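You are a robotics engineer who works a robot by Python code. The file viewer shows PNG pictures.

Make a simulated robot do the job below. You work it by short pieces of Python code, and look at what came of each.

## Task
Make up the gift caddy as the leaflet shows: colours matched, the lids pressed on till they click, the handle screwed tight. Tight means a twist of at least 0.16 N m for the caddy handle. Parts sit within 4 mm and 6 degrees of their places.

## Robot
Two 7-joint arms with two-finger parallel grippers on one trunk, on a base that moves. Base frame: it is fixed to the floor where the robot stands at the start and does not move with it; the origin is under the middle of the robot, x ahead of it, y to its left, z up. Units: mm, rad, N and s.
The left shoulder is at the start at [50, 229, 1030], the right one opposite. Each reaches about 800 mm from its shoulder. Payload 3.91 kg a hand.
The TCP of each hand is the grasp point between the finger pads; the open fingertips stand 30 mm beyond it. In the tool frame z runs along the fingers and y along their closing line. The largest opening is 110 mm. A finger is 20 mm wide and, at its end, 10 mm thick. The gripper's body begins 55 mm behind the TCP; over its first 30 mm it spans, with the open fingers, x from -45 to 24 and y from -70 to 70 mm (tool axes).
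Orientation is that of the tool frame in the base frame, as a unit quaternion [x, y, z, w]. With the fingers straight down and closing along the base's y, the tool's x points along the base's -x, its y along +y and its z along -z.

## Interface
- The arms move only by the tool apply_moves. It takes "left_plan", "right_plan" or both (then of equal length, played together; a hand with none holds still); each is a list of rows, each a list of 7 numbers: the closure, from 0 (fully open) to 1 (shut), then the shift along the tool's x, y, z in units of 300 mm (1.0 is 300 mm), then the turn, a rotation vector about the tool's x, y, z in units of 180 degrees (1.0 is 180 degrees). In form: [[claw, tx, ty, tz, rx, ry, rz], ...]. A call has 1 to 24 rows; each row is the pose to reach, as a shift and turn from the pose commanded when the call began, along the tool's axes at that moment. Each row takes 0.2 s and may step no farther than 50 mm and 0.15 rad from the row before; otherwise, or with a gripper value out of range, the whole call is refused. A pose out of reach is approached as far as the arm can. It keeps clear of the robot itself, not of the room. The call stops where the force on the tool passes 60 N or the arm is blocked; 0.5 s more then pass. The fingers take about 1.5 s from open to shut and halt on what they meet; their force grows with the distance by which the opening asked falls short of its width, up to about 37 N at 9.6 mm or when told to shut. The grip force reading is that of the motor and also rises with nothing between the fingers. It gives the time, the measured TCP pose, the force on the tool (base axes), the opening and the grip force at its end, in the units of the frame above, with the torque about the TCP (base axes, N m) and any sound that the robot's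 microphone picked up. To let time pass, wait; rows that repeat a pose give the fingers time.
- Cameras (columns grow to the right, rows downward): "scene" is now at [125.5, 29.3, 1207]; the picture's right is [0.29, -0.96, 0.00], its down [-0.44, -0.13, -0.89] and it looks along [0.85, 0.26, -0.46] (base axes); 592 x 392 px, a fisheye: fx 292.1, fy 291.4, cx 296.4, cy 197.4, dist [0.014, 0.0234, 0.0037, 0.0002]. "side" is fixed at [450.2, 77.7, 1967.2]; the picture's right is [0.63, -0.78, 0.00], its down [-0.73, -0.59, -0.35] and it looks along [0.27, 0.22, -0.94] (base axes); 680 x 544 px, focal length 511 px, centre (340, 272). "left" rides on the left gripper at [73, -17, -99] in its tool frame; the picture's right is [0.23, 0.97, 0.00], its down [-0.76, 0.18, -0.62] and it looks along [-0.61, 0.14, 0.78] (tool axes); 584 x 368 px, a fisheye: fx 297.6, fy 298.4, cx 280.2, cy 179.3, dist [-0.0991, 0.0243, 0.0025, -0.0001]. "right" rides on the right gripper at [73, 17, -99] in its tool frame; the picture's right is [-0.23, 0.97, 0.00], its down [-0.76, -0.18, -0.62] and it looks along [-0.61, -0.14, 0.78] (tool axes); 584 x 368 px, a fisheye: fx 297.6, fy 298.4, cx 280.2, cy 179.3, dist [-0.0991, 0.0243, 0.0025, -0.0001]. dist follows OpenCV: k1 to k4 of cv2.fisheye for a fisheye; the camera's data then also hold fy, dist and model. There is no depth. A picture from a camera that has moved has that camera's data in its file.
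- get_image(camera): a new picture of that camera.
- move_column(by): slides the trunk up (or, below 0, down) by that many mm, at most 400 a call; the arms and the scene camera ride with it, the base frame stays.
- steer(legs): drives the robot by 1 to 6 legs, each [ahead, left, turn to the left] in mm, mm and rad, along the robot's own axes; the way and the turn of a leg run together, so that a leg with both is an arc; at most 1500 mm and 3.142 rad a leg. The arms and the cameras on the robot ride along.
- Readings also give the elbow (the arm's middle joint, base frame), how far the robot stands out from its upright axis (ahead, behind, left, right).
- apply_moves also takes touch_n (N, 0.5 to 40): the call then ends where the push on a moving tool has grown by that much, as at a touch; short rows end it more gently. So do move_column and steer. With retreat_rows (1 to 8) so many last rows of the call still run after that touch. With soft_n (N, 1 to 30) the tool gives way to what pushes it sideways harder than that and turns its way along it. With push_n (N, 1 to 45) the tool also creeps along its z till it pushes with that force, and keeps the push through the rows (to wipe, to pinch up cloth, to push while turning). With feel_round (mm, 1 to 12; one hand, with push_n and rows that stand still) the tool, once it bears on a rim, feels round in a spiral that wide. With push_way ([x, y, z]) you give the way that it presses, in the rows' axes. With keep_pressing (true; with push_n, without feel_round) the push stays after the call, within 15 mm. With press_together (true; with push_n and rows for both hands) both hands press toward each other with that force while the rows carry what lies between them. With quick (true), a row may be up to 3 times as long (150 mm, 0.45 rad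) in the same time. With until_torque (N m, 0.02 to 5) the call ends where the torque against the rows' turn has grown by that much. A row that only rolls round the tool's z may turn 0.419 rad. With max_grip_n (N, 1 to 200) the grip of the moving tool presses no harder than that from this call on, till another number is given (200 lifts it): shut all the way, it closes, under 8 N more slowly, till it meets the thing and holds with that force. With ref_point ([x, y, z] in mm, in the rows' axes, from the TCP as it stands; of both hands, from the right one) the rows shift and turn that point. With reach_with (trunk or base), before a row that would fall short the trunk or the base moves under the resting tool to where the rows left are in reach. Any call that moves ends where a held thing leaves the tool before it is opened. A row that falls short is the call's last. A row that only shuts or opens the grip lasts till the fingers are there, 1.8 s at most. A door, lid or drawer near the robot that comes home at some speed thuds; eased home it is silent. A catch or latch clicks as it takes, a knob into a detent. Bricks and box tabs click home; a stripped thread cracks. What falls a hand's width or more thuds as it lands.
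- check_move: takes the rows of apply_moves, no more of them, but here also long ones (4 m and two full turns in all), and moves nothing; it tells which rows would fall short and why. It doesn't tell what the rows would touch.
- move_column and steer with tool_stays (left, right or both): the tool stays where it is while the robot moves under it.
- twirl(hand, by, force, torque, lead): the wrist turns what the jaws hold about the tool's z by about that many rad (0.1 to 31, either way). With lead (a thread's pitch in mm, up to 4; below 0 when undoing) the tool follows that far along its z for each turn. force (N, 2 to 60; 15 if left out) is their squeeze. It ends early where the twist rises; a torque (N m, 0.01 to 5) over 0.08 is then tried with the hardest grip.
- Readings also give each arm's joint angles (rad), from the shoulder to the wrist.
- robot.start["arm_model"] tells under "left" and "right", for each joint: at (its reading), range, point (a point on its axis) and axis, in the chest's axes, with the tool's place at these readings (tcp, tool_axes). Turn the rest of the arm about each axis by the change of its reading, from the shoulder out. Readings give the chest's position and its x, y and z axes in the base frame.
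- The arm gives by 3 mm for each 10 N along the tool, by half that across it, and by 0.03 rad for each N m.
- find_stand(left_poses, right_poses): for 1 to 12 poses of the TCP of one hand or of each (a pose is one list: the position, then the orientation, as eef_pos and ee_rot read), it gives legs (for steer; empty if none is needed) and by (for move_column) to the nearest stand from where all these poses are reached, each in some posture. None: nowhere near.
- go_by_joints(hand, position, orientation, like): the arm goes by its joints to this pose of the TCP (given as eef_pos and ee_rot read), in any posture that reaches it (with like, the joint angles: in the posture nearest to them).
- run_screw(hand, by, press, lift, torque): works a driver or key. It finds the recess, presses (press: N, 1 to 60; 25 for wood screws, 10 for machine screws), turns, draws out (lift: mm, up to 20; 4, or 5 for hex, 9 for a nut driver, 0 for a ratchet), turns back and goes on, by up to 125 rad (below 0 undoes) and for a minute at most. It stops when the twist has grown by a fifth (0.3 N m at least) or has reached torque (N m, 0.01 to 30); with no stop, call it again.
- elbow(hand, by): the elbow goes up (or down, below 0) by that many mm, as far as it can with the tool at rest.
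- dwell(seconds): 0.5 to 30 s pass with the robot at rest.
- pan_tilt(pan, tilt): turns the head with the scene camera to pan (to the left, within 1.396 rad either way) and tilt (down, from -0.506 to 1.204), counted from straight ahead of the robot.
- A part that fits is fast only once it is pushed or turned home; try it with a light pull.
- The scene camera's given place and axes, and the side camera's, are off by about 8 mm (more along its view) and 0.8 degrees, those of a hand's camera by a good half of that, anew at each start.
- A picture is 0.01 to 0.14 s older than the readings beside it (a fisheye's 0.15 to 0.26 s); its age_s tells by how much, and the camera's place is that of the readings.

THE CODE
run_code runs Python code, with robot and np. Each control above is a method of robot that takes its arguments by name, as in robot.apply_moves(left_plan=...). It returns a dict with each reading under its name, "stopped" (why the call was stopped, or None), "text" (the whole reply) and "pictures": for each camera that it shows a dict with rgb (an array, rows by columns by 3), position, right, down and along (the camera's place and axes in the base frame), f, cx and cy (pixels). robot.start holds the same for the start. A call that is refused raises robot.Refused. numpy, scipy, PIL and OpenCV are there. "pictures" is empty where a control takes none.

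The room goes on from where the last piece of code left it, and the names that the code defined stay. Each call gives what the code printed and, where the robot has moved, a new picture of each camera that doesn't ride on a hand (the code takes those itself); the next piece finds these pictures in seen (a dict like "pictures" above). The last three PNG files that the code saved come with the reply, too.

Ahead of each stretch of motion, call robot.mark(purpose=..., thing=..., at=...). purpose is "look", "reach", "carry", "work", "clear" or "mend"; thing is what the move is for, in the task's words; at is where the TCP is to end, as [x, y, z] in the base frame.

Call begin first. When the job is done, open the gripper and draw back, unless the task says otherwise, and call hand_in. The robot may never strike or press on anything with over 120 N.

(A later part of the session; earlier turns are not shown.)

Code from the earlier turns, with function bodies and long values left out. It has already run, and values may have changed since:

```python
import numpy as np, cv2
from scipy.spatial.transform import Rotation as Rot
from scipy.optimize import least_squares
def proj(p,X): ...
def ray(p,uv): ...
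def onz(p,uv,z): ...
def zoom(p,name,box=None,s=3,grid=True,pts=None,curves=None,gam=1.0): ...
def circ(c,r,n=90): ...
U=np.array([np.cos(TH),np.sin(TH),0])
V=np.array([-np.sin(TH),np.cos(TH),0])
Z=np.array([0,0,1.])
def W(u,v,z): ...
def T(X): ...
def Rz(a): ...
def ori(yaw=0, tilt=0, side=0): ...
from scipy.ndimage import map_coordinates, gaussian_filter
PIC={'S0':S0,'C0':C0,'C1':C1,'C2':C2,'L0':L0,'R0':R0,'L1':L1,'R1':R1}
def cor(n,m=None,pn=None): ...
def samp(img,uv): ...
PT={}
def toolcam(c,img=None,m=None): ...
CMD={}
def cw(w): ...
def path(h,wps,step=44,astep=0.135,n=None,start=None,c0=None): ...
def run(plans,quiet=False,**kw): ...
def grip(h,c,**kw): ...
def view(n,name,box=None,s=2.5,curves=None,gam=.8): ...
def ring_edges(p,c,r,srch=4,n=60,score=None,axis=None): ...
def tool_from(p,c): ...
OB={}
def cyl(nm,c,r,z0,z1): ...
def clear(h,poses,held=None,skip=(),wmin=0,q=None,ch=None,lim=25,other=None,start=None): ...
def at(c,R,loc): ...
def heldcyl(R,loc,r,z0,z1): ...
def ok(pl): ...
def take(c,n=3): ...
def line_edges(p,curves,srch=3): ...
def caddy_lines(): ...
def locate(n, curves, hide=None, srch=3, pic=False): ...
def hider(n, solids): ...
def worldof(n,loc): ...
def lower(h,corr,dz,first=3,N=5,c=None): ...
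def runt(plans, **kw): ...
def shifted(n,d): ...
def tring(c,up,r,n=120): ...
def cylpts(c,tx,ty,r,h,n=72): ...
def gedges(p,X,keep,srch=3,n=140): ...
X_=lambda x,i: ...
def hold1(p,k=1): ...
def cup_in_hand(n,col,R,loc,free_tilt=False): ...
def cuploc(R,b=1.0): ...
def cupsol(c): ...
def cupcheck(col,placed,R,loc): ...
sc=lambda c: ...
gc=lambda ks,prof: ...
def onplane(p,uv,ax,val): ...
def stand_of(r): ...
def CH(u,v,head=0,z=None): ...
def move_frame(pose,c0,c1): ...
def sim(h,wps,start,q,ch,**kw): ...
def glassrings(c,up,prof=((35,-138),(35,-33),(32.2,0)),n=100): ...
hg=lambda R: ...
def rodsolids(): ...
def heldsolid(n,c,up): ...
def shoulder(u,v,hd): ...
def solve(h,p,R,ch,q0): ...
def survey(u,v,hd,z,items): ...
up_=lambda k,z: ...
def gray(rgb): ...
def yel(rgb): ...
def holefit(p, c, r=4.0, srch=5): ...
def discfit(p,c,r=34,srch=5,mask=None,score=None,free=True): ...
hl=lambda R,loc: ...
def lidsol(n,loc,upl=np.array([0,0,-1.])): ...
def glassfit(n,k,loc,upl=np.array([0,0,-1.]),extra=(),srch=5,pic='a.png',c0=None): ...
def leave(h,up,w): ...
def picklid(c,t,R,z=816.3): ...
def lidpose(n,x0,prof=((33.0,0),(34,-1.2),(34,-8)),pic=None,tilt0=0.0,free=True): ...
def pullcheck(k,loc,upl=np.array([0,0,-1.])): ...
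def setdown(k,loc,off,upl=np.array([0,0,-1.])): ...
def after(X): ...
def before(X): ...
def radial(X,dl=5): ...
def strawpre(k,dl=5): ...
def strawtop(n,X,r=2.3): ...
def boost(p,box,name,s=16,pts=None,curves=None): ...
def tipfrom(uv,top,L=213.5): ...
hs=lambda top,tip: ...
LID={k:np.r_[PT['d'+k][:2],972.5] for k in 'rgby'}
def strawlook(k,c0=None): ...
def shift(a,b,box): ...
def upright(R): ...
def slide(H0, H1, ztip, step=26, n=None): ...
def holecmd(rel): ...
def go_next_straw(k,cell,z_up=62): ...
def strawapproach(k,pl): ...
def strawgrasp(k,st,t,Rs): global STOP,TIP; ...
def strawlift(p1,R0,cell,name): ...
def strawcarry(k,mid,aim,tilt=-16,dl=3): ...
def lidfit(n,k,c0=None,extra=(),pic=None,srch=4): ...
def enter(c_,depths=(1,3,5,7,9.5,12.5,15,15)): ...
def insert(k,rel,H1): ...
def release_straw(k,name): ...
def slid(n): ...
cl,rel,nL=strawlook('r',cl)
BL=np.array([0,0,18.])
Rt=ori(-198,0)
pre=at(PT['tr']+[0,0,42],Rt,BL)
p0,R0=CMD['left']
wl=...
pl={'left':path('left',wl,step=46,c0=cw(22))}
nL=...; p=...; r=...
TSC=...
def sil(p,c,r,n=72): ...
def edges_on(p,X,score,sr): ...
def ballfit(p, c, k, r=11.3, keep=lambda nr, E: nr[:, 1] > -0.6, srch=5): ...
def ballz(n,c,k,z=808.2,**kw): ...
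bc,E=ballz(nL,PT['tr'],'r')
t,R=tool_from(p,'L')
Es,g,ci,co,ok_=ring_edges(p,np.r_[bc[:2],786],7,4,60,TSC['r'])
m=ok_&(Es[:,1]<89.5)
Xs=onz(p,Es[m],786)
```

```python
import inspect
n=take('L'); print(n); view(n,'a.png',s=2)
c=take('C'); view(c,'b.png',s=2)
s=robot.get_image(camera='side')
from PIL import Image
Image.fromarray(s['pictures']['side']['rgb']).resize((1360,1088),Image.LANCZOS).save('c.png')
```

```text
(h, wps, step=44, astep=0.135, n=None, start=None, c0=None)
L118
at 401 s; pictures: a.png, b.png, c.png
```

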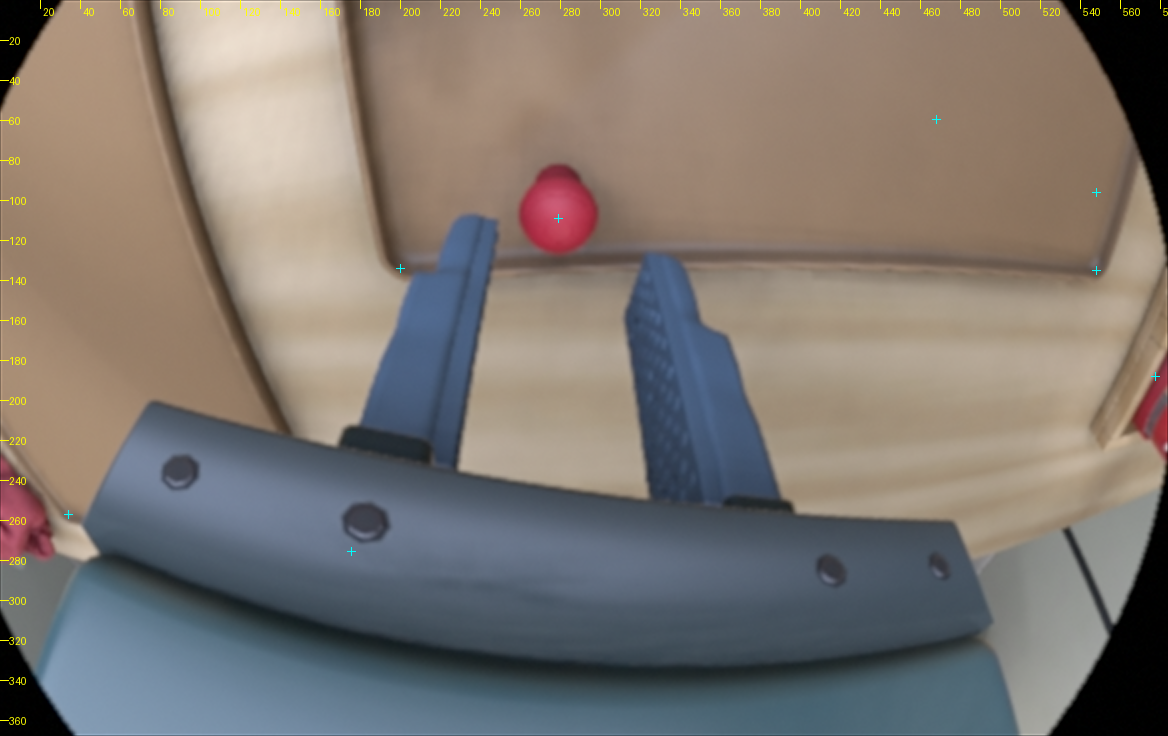

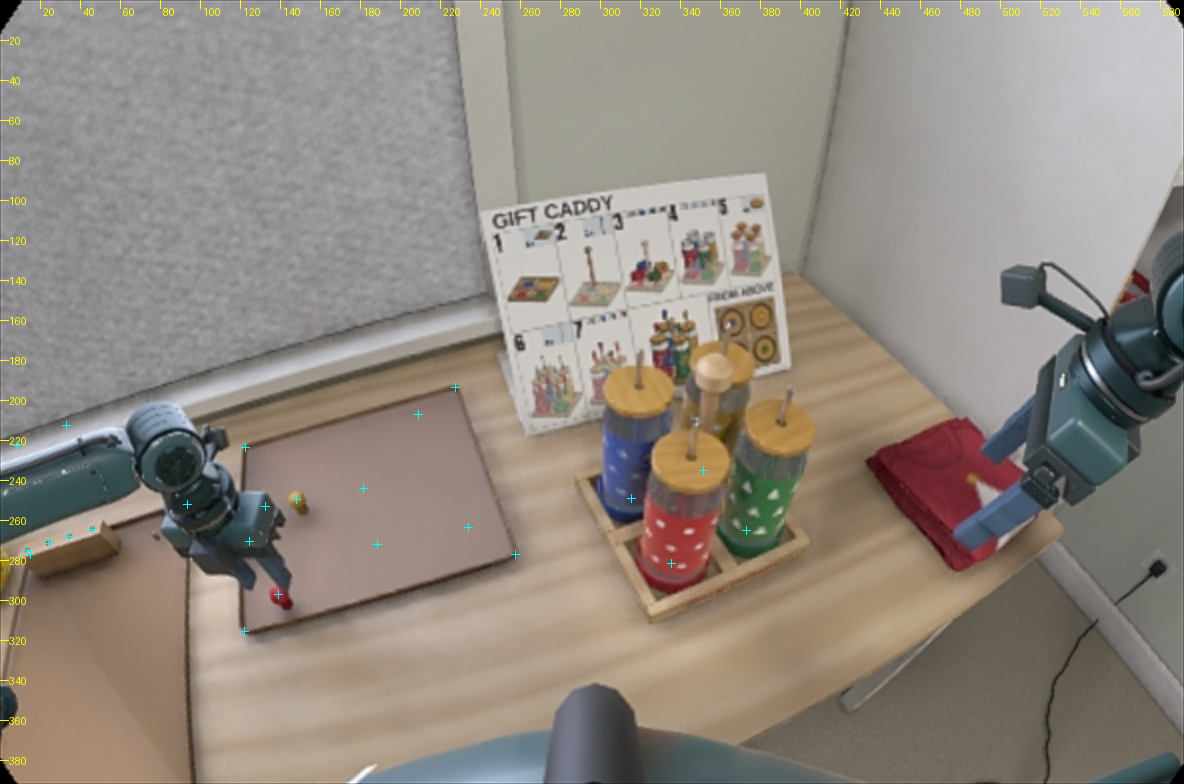

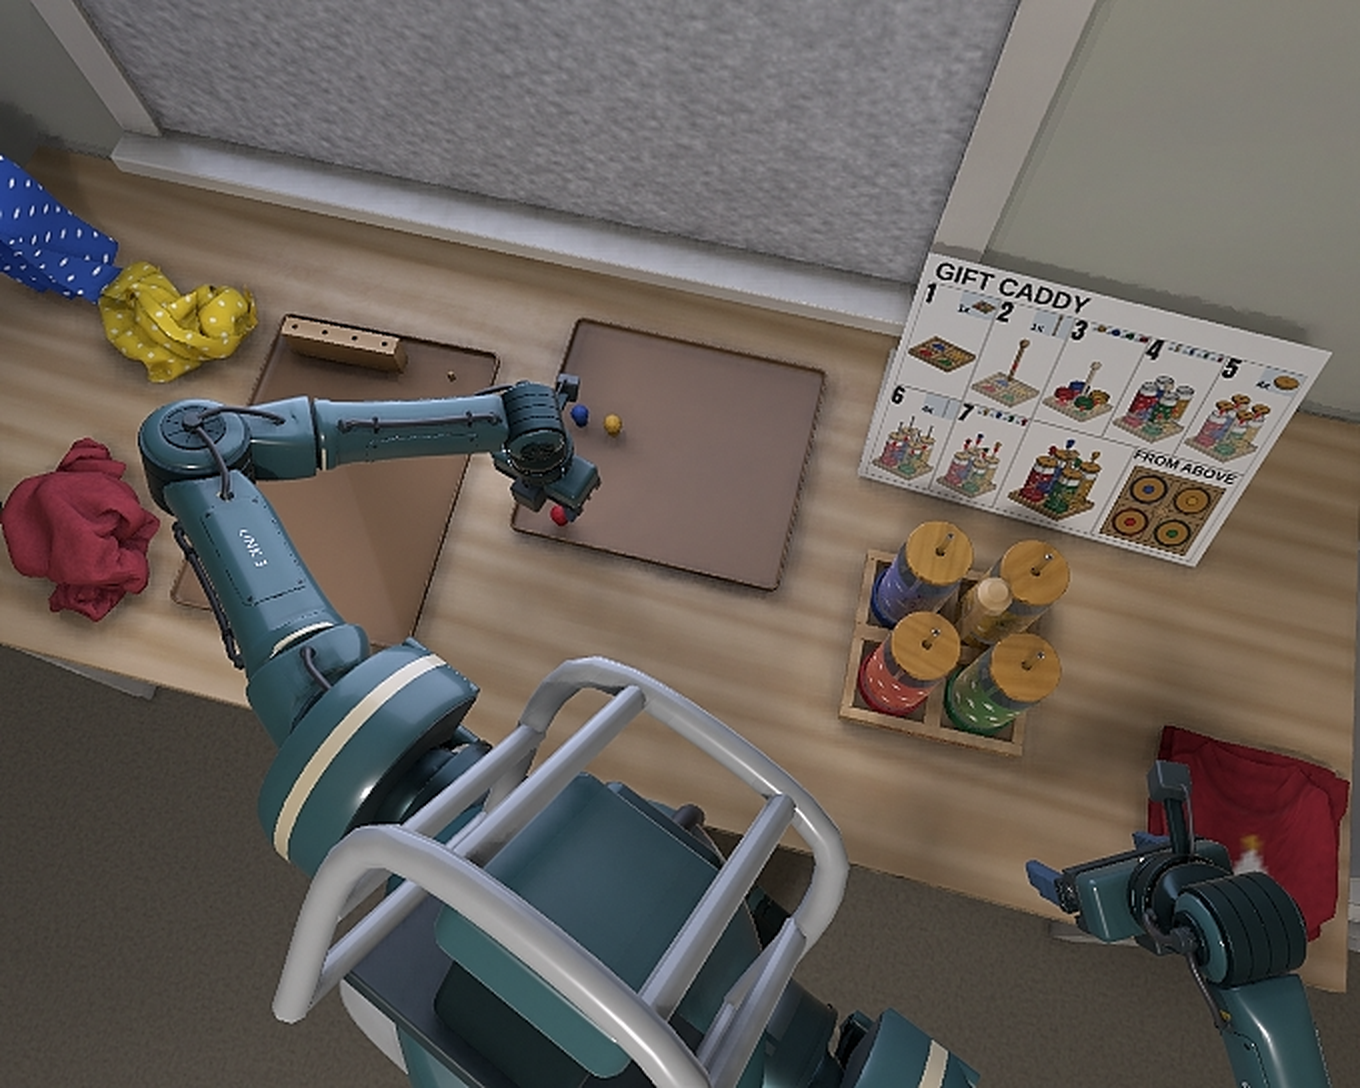

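```python
X,E=ballz(n,bc,'r'); t,R=tool_from(cor(n),'L'); print('ball-tool',T(X-t).round(2),'tool frame',(R.T@(X-t)).round(2))
robot.mark(purpose='reach',thing='red topper',at=[float(v) for v in W(861,121.5,826.2)])
p0,R0=CMD['left']; d=T(X-t)
tgt=p0+U*(d[0]-0.6)+V*d[1]+Z*(d[2]+18)
pl=path('left',[(p0+U*(d[0]-0.6)+V*d[1]-Z*12,R0,cw(34),5),(tgt,R0,cw(32),0)],step=16); pl=pl+[pl[-1]]
print(len(pl),[T(p[0]).round(1) for p in pl])
r=run({'left':pl})
n=take('L'); X,E=ballz(n,bc,'r'); t,R=tool_from(cor(n),'L'); print('ball-tool',T(X-t).round(2),'tool frame',(R.T@(X-t)).round(2))
zoom(cor(n),'a.png',(200,70,360,200),6,pts=E)
```

```text
L118 ball [861.29 120.28 808.2 ] r 10.84 err 0.12
ball-tool [  1.65   1.3  -58.49] tool frame [ 1.26 -1.81 58.48]
5 [array([860.7, 121.3, 859.9]), array([861.1, 121.7, 844.9]), array([861.1, 121.7, 832.9]), array([861.1, 121.7, 827.6]), array([861.1, 121.7, 827.6])]
t=402.3 stop=None
 left T[861.5 120.2 826.9] err[ 0.5 -1.5 -0.7] rot[-0.11  0.04 -0.15] F[ 1.6  0.1 -0.4] Tq[-0.02 -0.01  0.  ] w=32.3 g=0.0 q[ 1.27  1.24 -1.79  1.88  1.31 -1.13 -2.35]
  >> left joints allow a turn about the tool's z of: [0.698, -5.411]
  >> stops so far: 1
L119 ball [860.98 120.11 808.2 ] r 11.05 err 0.27
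ball-tool [ -0.43   0.18 -18.92] tool frame [-0.46 -0.06 18.92]
at 402 s; pictures: scene, side, a.png
```

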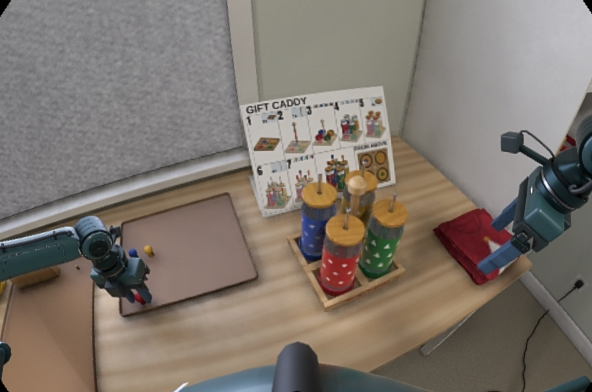

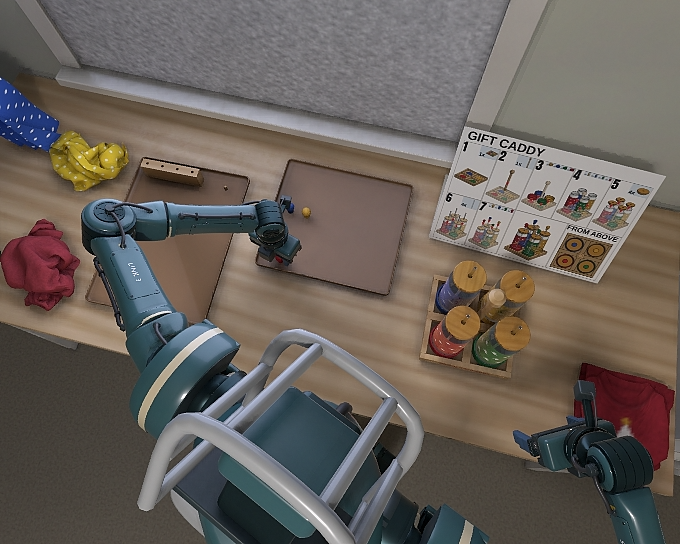

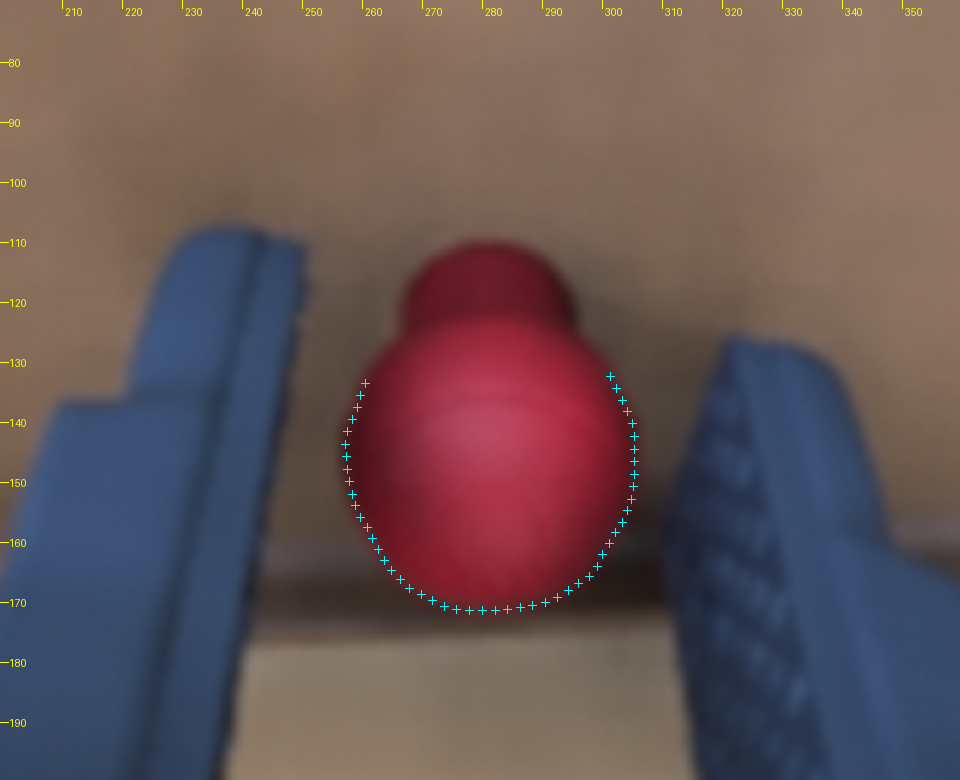

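```python
nb=n
r=grip('left',1.0,max_grip_n=22)
n=take('L'); X,E=ballz(n,X,'r'); t,R=tool_from(cor(n),'L'); print('ball-tool',T(X-t).round(2),'tool frame',(R.T@(X-t)).round(2))
zoom(cor(n),'a.png',(200,70,360,200),6,pts=E)
```

```text
t=403.1 stop=None
 left T[861.5 120.3 827. ] err[ 0.4 -1.4 -0.6] rot[-0.11  0.04 -0.15] F[0.1 0.9 0.2] Tq[0.   0.03 0.02] w=21.1 g=21.7 q[ 1.27  1.24 -1.78  1.88  1.31 -1.13 -2.35]
  >> left joints allow a turn about the tool's z of: [0.698, -5.411]
  >> stops so far: 1
L120 ball [860.26 119.65 808.2 ] r 10.28 err 0.28
ball-tool [ -1.11  -0.31 -19.01] tool frame [-0.95  0.62 19.02]
at 403 s; pictures: scene, side, a.png
```

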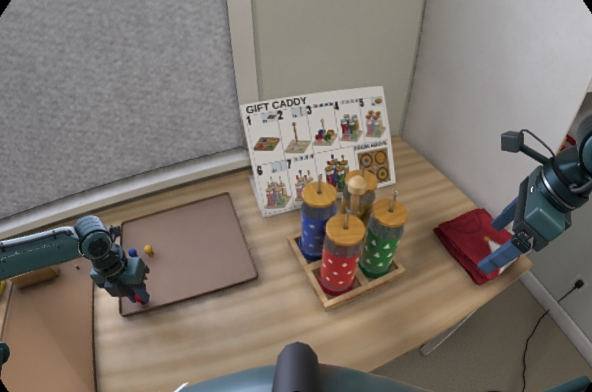

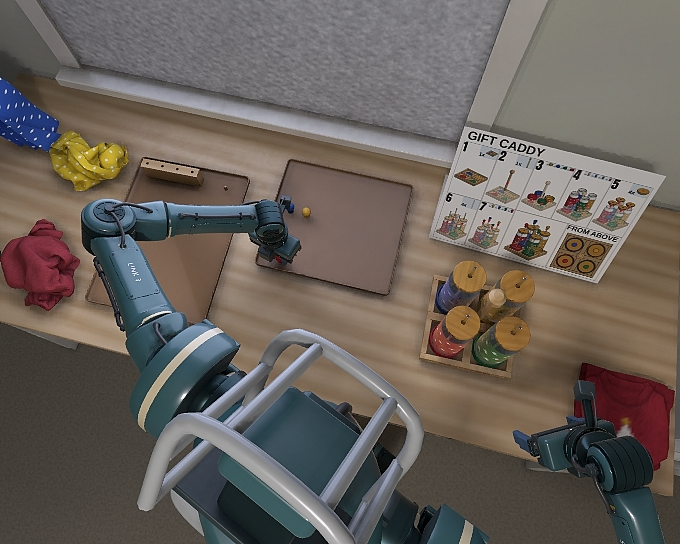

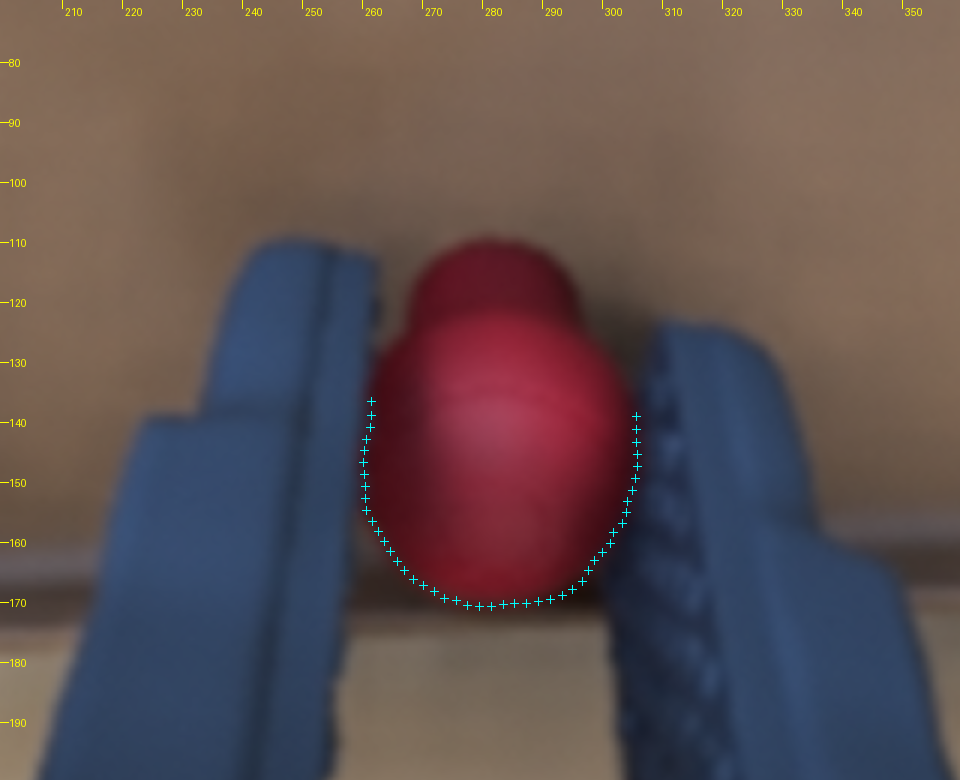

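```python
print(TSC)
def mouth(n,k,loc,axis=None,r=7.0,half=80,sr0=3):
    # sleeve mouth centre in the tool frame, from the visible arc of its lower rim (loc: guess in the tool frame; axis: sleeve axis, downward, tool frame)
    p=toolcam('L',PIC[n]); c=np.array(loc,float); a=np.array([0,0,1.]) if axis is None else np.array(axis,float)
    e1=p['position']-c; e1-=a*(e1@a); e1/=np.linalg.norm(e1); e2=np.cross(a,e1); rr=r
    for sr in(sr0,2,1.5):
        th=np.radians(np.linspace(-half,half,41)); P=c+rr*(np.cos(th)[:,None]*e1+np.sin(th)[:,None]*e2)
        uv=proj(p,P); cc=proj(p,c[None])[0]; tn=np.gradient(uv,axis=0); nr=np.c_[tn[:,1],-tn[:,0]]; nr/=np.linalg.norm(nr,axis=1)[:,None]; nr*=np.sign(((uv-cc)*nr).sum(1))[:,None]
        s=np.arange(-sr-1,sr+1.01,.25); from scipy.ndimage import map_coordinates,gaussian_filter1d
        Q=uv[:,None]+s[None,:,None]*nr[:,None]; im=p['rgb'].astype(float)
        A=np.stack([map_coordinates(im[...,j],[Q[...,1],Q[...,0]],order=1) for j in range(3)],-1)
        dA=A[:,-4:].mean(1)-A[:,:4].mean(1); dA/=np.linalg.norm(dA,axis=1)[:,None]
        g=np.gradient(gaussian_filter1d((A*dA[:,None]).sum(-1),2,axis=1),axis=1)[:,4:-4]; i=g.argmax(1); E=uv+s[4:-4][i][:,None]*nr
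        D=ray(p,E); Xe=p['position']+D*(((c-p['position'])@a)/(D@a))[:,None]; y2=np.c_[(Xe-c)@e1,(Xe-c)@e2]
        f=lambda y:np.r_[np.linalg.norm(y2-y[:2],axis=1)-y[2],1.0*(y[2]-r)]
        so=least_squares(f,[0,0,rr],loss='cauchy',f_scale=0.15); c=c+so.x[0]*e1+so.x[1]*e2; rr=so.x[2]
    print(n,'mouth',c.round(2),'r %.2f err %.2f'%(rr,np.median(abs(so.fun)))); return c,E
t,R=tool_from(cor(n),'L'); zt=t[2]-785.7; print(zt)
m0,E0=mouth(nb,'r',[0,0,zt]); m1,E=mouth(n,'r',[0,0,zt])
zoom(cor(n),'a.png',(240,90,330,160),10,pts=E)
print(radial(LID['r'],5), T(LID['r']))
```

```text
{'r': <function <lambda> at 0x7fab06b8b6a0>, 'b': <function <lambda> at 0x7fab06b89120>, 'g': <function <lambda> at 0x7fab06b8a340>, 'y': <function <lambda> at 0x7fab06b8ad40>}
41.514078956860544
L119 mouth [ 0.12 -0.35 41.51] r 7.65 err 0.01
L120 mouth [ 0.55  0.12 41.51] r 7.54 err 0.00
-236.97781330990253 [ 744.3 -307.2  972.5]
at 403 s; pictures: a.png
```

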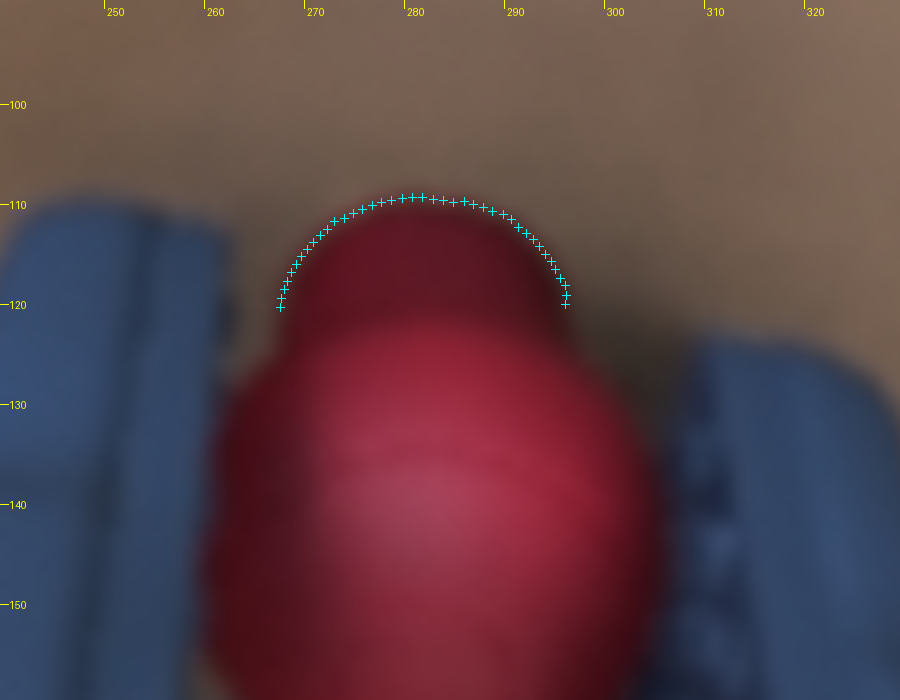

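```python
OB.pop('topr',None)
ML=np.array([0.3,0.1,41.9])
ST={k:np.r_[LID[k][:2],1017.4] for k in 'rgby'}
Rp=ori(radial(ST['r'],15),0); p0,R0=CMD['left']
hov=at(ST['r']+Z*10,Rp,ML)
mid=W(800,-120,1085)
pl=path('left',[(p0+Z*50,R0,1.0,25),(mid,Rot.from_matrix([R0,Rp]).mean(weights=[.4,.6]).as_matrix(),1.0,90),(hov+Z*16,Rp,1.0,14),(hov,Rp,1.0,0)]); pl+=[pl[-1]]
held=heldcyl(np.eye(3),np.array([0,0,0.]),8,10,42)
clear('left',pl,held=held,wmin=21); ok({'left':pl}); print([tuple(T(p[0]).round()) for p in pl])
```

```text
left 16 rows; ik err 0.1 q [ 1.71 -0.01 -1.52  1.32  1.7  -1.65 -2.21] limit margin [1.23 0.39 0.79 0.45 1.12 0.32 0.65] elbow [ 779.   -9. 1233.]
    [(9.7, 'held', 'sr', 15), (11.1, 'held', 'table', 0), (22.0, 'finger', 'sr', 14), (23.1, 'finger', 'table', 0)]
every row is in reach
[(np.float64(861.0), np.float64(122.0), np.float64(851.0)), (np.float64(858.0), np.float64(108.0), np.float64(889.0)), (np.float64(850.0), np.float64(77.0), np.float64(916.0)), (np.float64(842.0), np.float64(46.0), np.float64(942.0)), (np.float64(834.0), np.float64(15.0), np.float64(969.0)), (np.float64(826.0), np.float64(-16.0), np.float64(996.0)), (np.float64(818.0), np.float64(-47.0), np.float64(1022.0)), (np.float64(810.0), np.float64(-79.0), np.float64(1047.0)), (np.float64(801.0), np.float64(-115.0), np.float64(1067.0)), (np.float64(790.0), np.float64(-153.0), np.float64(1079.0)), (np.float64(778.0), np.float64(-193.0), np.float64(1085.0)), (np.float64(766.0), np.float64(-233.0), np.float64(1085.0)), (np.float64(754.0), np.float64(-273.0), np.float64(1085.0)), (np.float64(745.0), np.float64(-304.0), np.float64(1083.0)), (np.float64(744.0), np.float64(-307.0), np.float64(1069.0)), (np.float64(744.0), np.float64(-307.0), np.float64(1069.0))]
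at 403 s; pictures: scene, side
```

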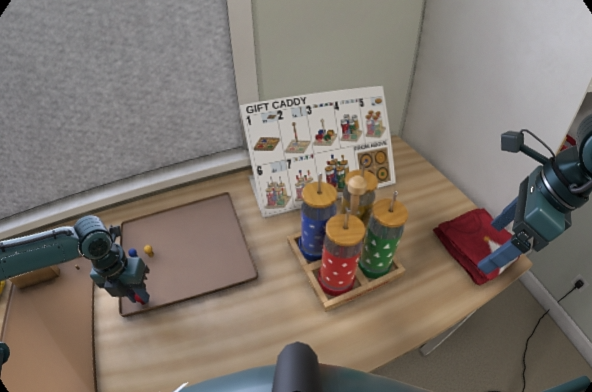

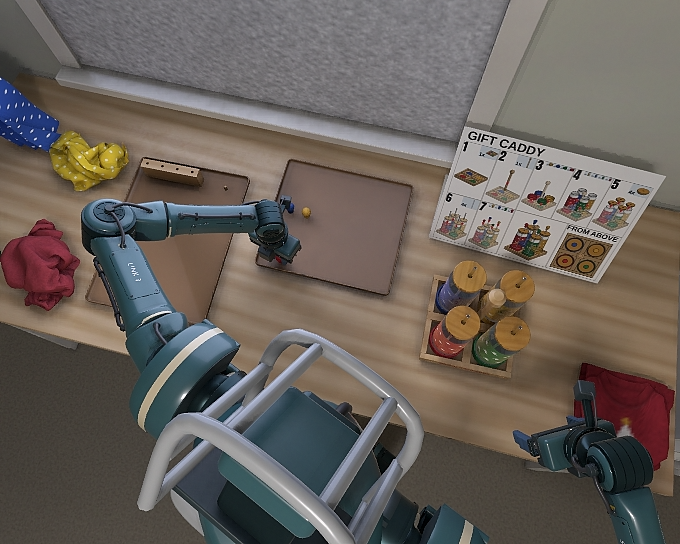

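```python
robot.mark(purpose='carry',thing='red topper',at=[float(v) for v in at(ST['r']-Z*14,Rp,ML)])
r=run({'left':pl+[pl[-1]]})
n=take('L'); m,E=mouth(n,'r',ML); t,R=tool_from(cor(n),'L'); M=t+R@m
c,rr,e,E2=strawtop(n,ST['r']); print('straw',T(c).round(2),rr,e,'mouth',T(M).round(2),'d',T(c-M).round(2))
zoom(cor(n),'a.png',(230,50,340,170),8,pts=np.r_[E,E2]); zoom(cor(n),'b.png',(230,50,340,170),8)
```

```text
t=406.9 stop=None
 left T[ 745.7 -304.9 1068.6] err[ 1.5  2.  -0.7] rot[-0.23 -0.12 -0.05] F[-0.4  0.5 -0.2] Tq[-0.01  0.03  0.01] w=21.1 g=21.6 q[ 1.69 -0.   -1.51  1.34  1.67 -1.66 -2.2 ]
  >> left joints allow a turn about the tool's z of: [0.698, -5.236]
  >> stops so far: 1
L121 mouth [ 0.45  0.11 41.9 ] r 7.42 err 0.00
straw [ 744.18 -308.1  1017.4 ] 2.3281624935883993 0.11185956984838086 mouth [ 745.23 -305.77 1026.81] d [-1.05 -2.33 -9.41]
at 407 s; pictures: scene, side, a.png, b.png
```

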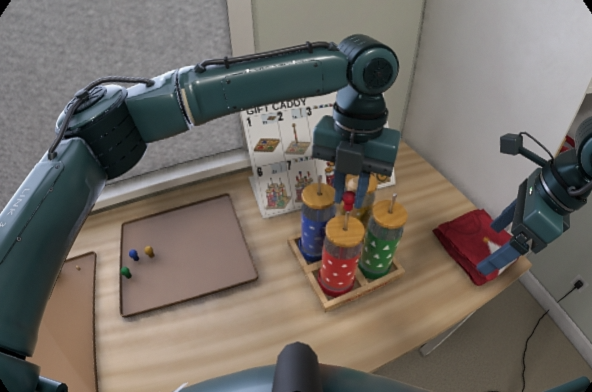

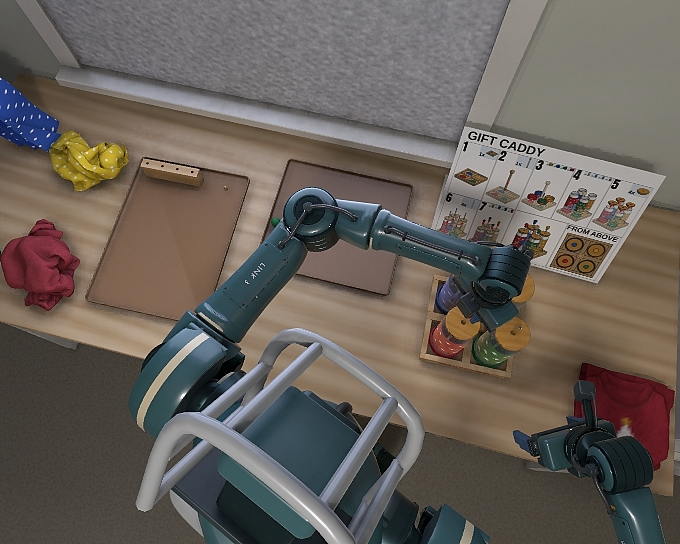

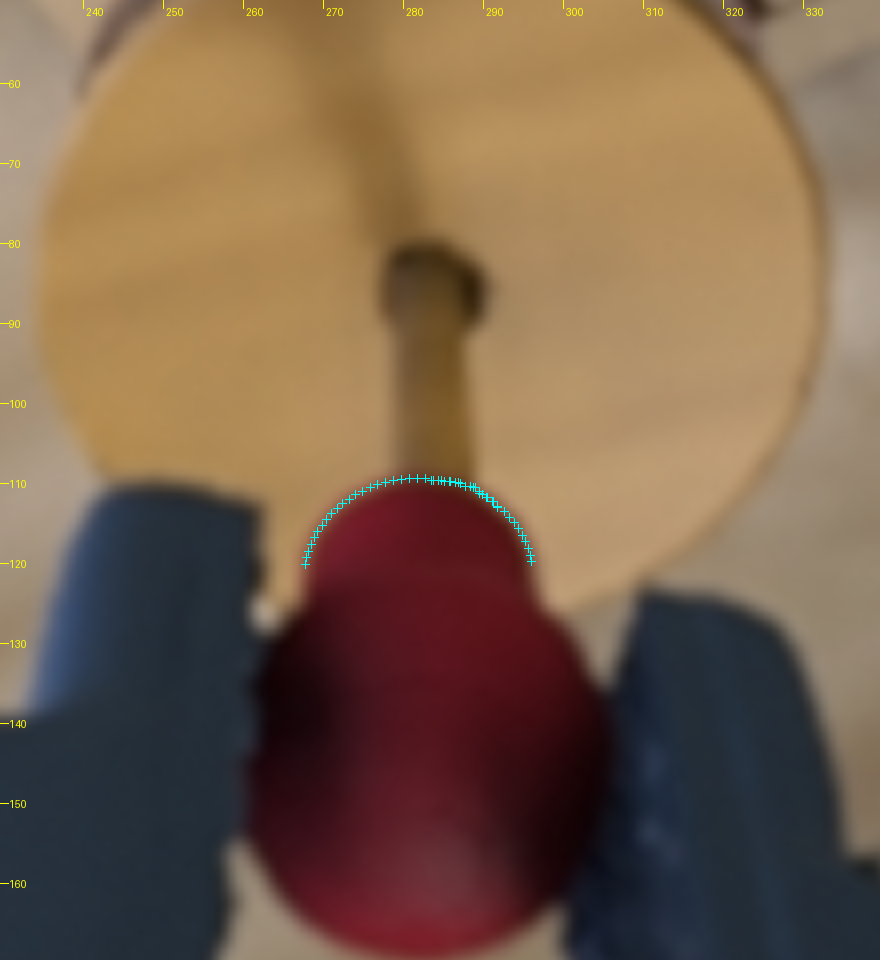

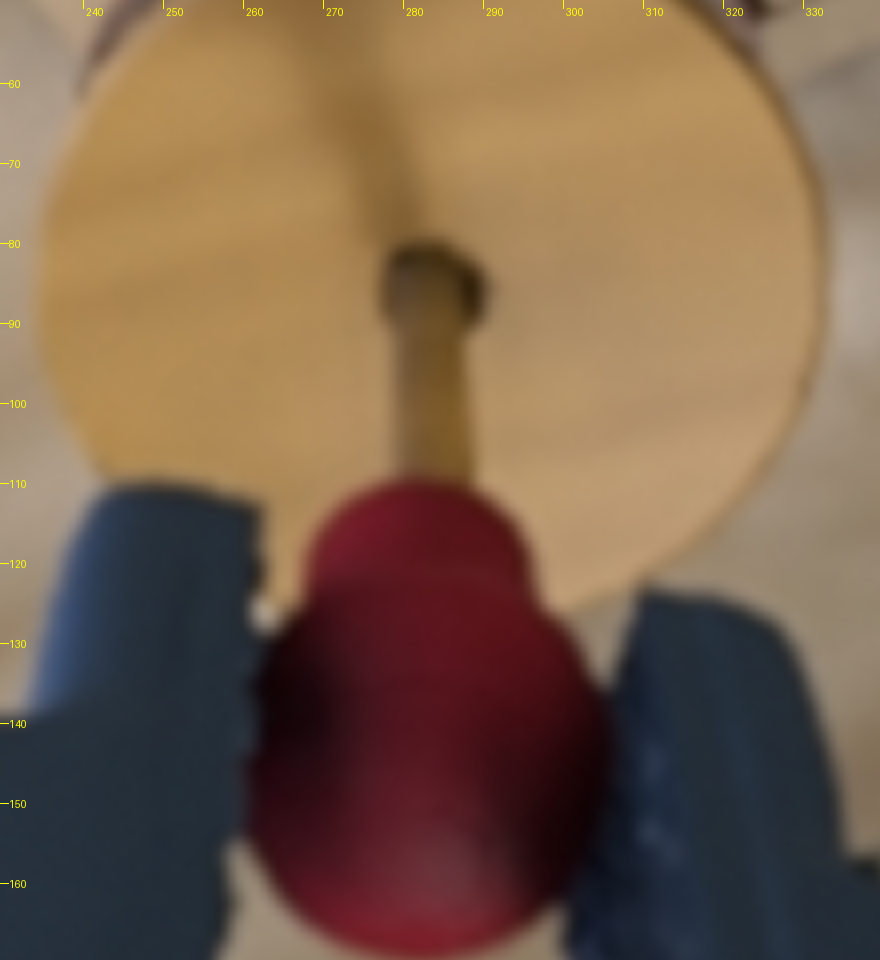

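```python
def strawline(n,c,z0,z1,k=8):
    # sideways place of the straw's axis (across the line of sight) at several heights
    from scipy.ndimage import gaussian_filter1d
    p=cor(n); v=c-p['position']; v[2]=0; v/=np.linalg.norm(v); e=np.cross(Z,v); out=[];EE=[]
    s=np.arange(-7,7.01,.1)
    for z in np.linspace(z0,z1,k):
        A=np.mean([samp(p['rgb'],proj(p,np.r_[c[:2],z+dz]+s[:,None]*e)[None])[0] for dz in(-1,0,1)],0); g=np.linalg.norm(np.gradient(gaussian_filter1d(A,3,axis=0),axis=0),axis=1)
        l=np.where((s>-5.5)&(s<-1))[0]; r_=np.where((s<5.5)&(s>1))[0]; a=s[l[g[l].argmax()]]; b=s[r_[g[r_].argmax()]]
        out.append((z,(a+b)/2,b-a)); EE+=[np.r_[c[:2],z]+a*e,np.r_[c[:2],z]+b*e]
    return np.array(out),e,proj(p,np.array(EE))
lc,El=lidfit(n,'r')
o,e,Es=strawline(n,lc,980,1005); print(o.round(2),T(e).round(2))
print('lid-mouth',T(lc-M).round(2))
zoom(cor(n),'a.png',(220,30,350,170),7,pts=np.r_[El,Es])
c=take('C'); uv=proj(cor(c),ST['r'][None])[0]; zoom(cor(c),'b.png',(int(uv[0])-30,int(uv[1])-30,int(uv[0])+30,int(uv[1])+30),14)
q=take('R'); view(q,'c.png',s=2)
```

```text
L121 lid r [ 743.85 -306.95  970.5 ] r 34.66 n 72 err 0.17 hole px [283.8  86.8]
[[ 9.80000e+02 -1.50000e-01  7.30000e+00]
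 [ 9.83570e+02 -6.00000e-01  5.80000e+00]
 [ 9.87140e+02 -6.50000e-01  5.70000e+00]
 [ 9.90710e+02 -6.50000e-01  5.70000e+00]
 [ 9.94290e+02 -5.50000e-01  5.70000e+00]
 [ 9.97860e+02 -5.50000e-01  5.90000e+00]
 [ 1.00143e+03 -5.00000e-01  6.00000e+00]
 [ 1.00500e+03 -4.50000e-01  5.90000e+00]] [-0.52 -0.86  0.  ]
lid-mouth [ -1.38  -1.18 -54.31]
at 407 s; pictures: a.png, b.png, c.png
```

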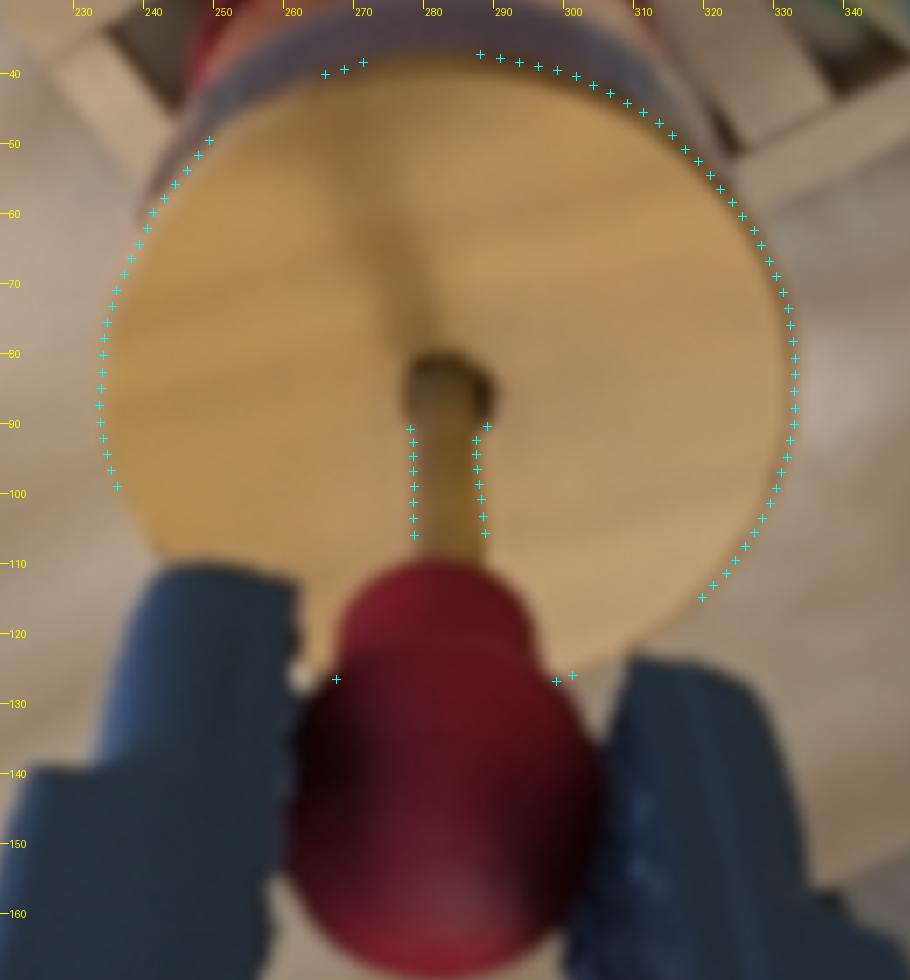

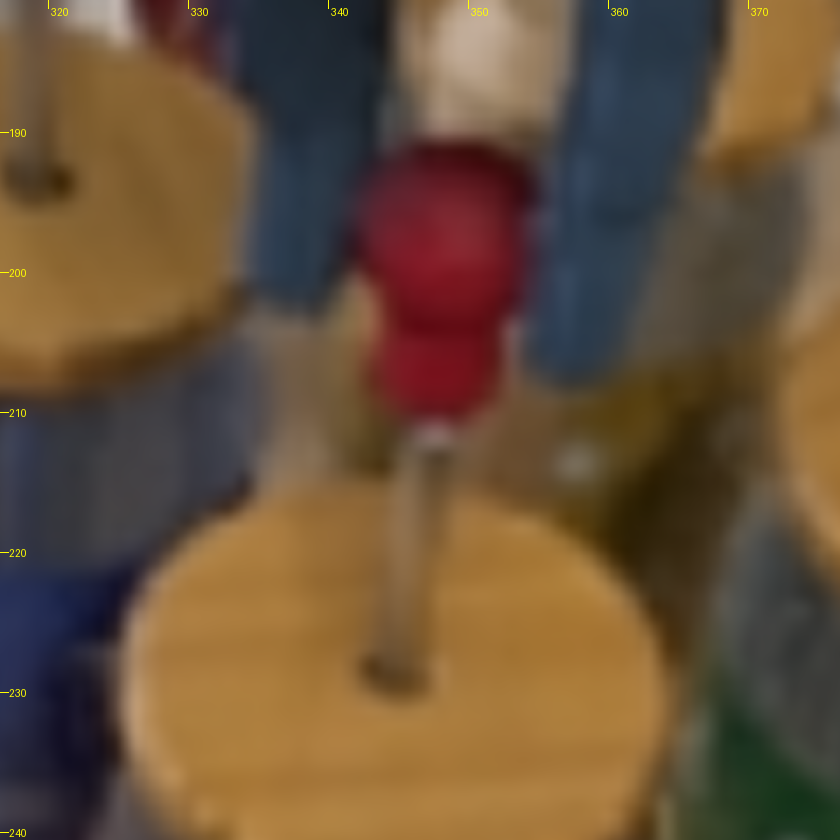

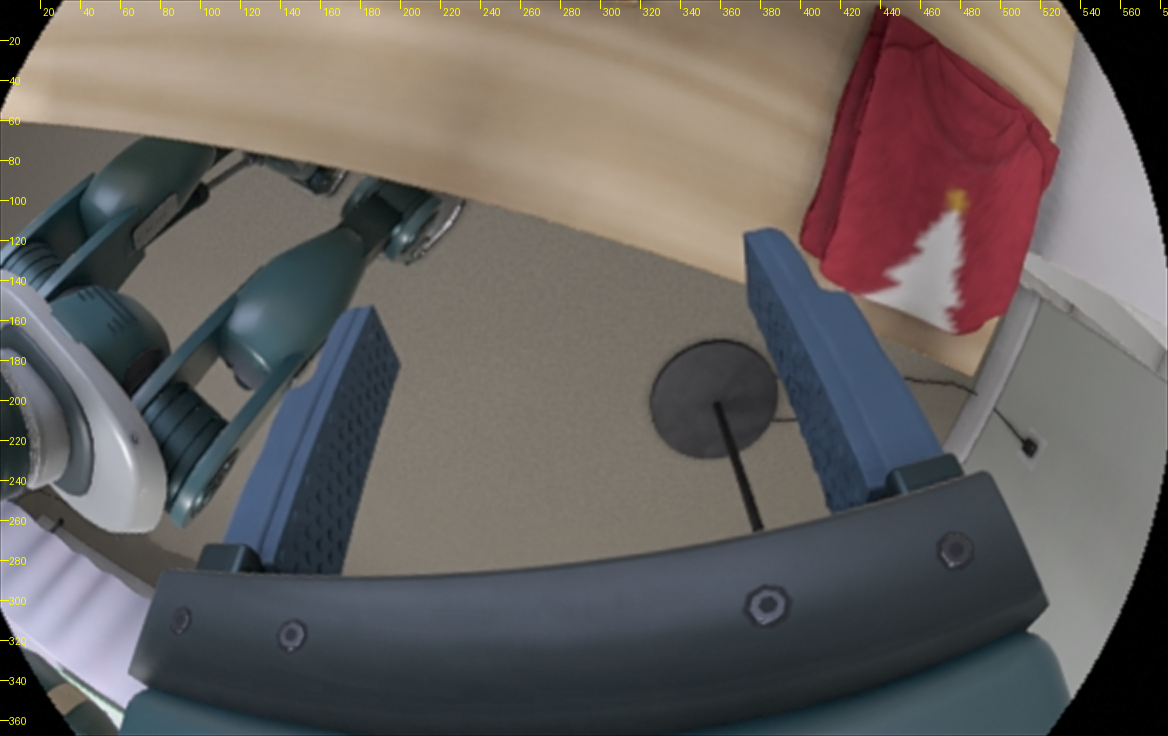

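```python
def align(n,k,ml,z0=980,z1=1003,axis=None):
    m,E=mouth(n,k,ml,axis=axis); t,R=tool_from(cor(n),'L'); M=t+R@m
    lc,El=lidfit(n,k); o,e,Es=strawline(n,lc,z0,z1); good=abs(o[:,2]-5.9)<0.6
    off=np.median(o[good,1][-4:]) if good.sum()>=2 else 0.
    S=np.r_[lc[:2],1017.4]+off*e; print('straw offs',o[:,1].round(1),'w',o[:,2].round(1),'straw',T(S).round(2),'mouth',T(M).round(2),'d',T(S-M).round(2))
    uv=proj(cor(n),M[None])[0]; zoom(cor(n),'a.png',(int(uv[0])-65,max(0,int(uv[1])-95),int(uv[0])+65,int(uv[1])+50),6,pts=np.r_[E,El,Es]); return S-M
d=W(-1.35,-0.8,0)-W(0,0,0)
pl=lower('left',d,6,first=2.5,N=3); r=run({'left':pl+[pl[-1]]})
n=take('L'); d=align(n,'r',ML,982,1000)
```

```text
t=407.9 stop=None
 left T[ 743.  -308.  1062.7] err[ 0.1 -0.2 -0.6] rot[-0.16 -0.02 -0.05] F[ 0.7 -1.1 -0.2] Tq[-0.03  0.03 -0.01] w=21.1 g=21.7 q[ 1.68 -0.02 -1.51  1.33  1.66 -1.65 -2.2 ]
  >> left joints allow a turn about the tool's z of: [0.698, -5.236]
  >> stops so far: 1
L122 mouth [ 0.41  0.1  41.9 ] r 7.42 err 0.00
L122 lid r [ 745.04 -307.98  970.5 ] r 34.42 n 74 err 0.36 hole px [279.9  88.7]
straw offs [-0.2 -0.5 -0.6 -0.6 -0.6 -0.5 -0.5 -0.5] w [6.5 5.6 5.7 5.6 5.6 5.6 5.6 5.6] straw [ 745.32 -307.56 1017.4 ] mouth [ 744.   -308.48 1020.38] d [ 1.32  0.92 -2.98]
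at 408 s; pictures: scene, side, a.png
```

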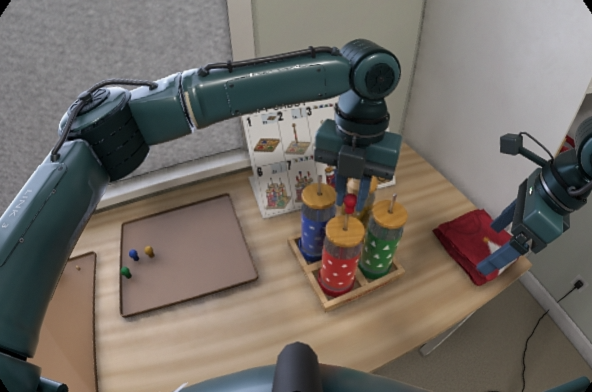

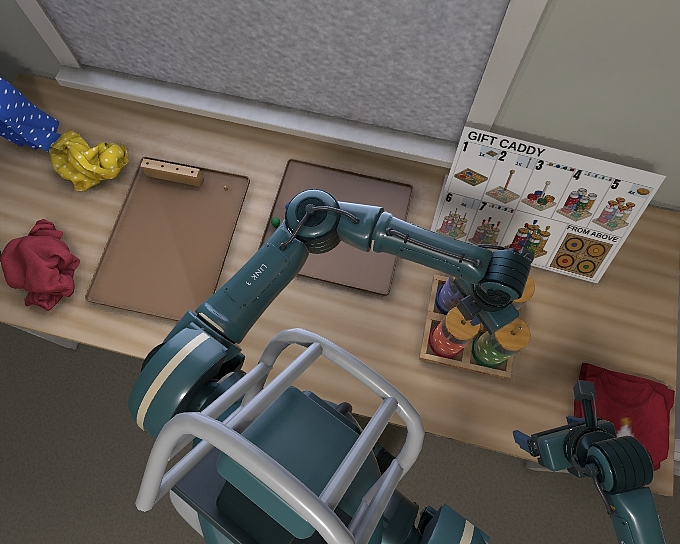

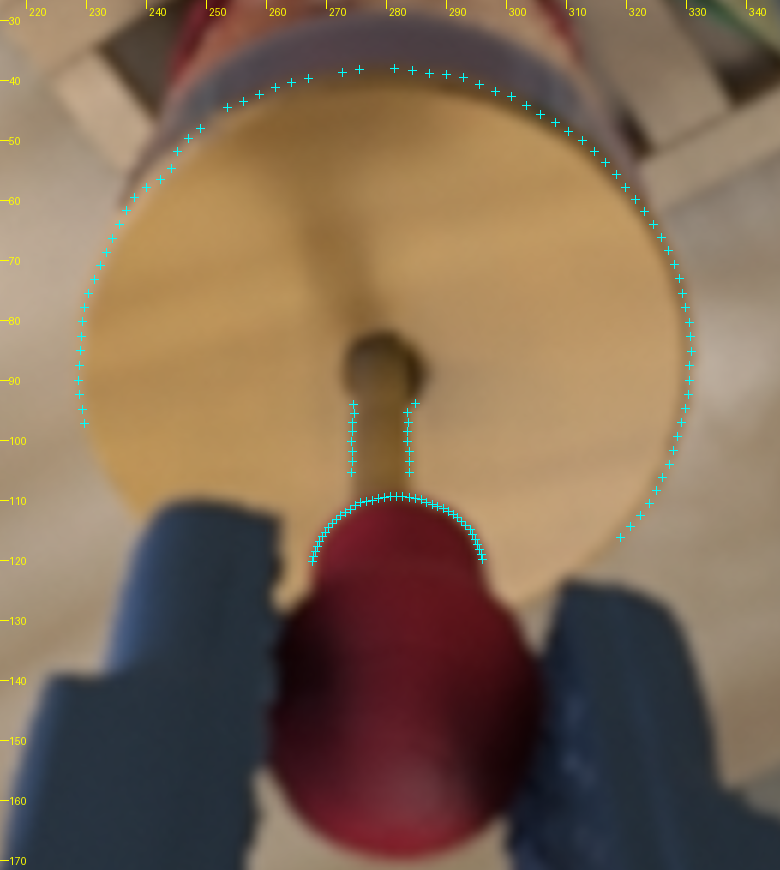

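```python
robot.mark(purpose='work',thing='red topper onto the straw',at=[float(v) for v in at(ST['r']-Z*14,Rp,ML)])
r=enter(d*0.85,depths=(0.5,1.5,3,5,7.5,10.5,14,18,22,25))
n=take('L'); d=align(n,'r',ML,978,990)
c=take('C'); uv=proj(cor(c),ST['r'][None])[0]; zoom(cor(c),'b.png',(int(uv[0])-30,int(uv[1])-30,int(uv[0])+30,int(uv[1])+30),14)
```

```text
t=410.3 stop=stopped in row 9 (left hand): the force on the tool changed by as much as was asked; the commanded pose now lies on the row's line, as far along as the tool got
 left T[ 744.1 -307.  1047.4] err[ 0.2 -0.   9.1] rot[-0.16 -0.02 -0.05] F[-0.8 -0.6  1.2] Tq[0.01 0.   0.02] w=21.1 g=21.9 q[ 1.65 -0.01 -1.52  1.34  1.64 -1.63 -2.2 ]
  >> left joints allow a turn about the tool's z of: [0.698, -5.236]
  >> stops so far: 1
  >> stopped in row 9 (left hand): the force on the tool changed by as much as was asked; the commanded pose now lies on the row's line, as far along as the tool got
L123 mouth [ 0.4   0.11 41.9 ] r 7.44 err 0.00
L123 lid r [ 745.7  -308.25  970.5 ] r 34.19 n 64 err 0.22 hole px [280.5  97.2]
straw offs [0.2 0.2 0.2 0.2 0.4 0.4 0.4 0.4] w [9.1 8.7 7.9 6.6 5.7 5.5 5.5 5.5] straw [ 745.46 -308.63 1017.4 ] mouth [ 745.05 -308.54 1005.83] d [ 0.41 -0.09 11.57]
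at 410 s; pictures: scene, side, a.png, b.png
```

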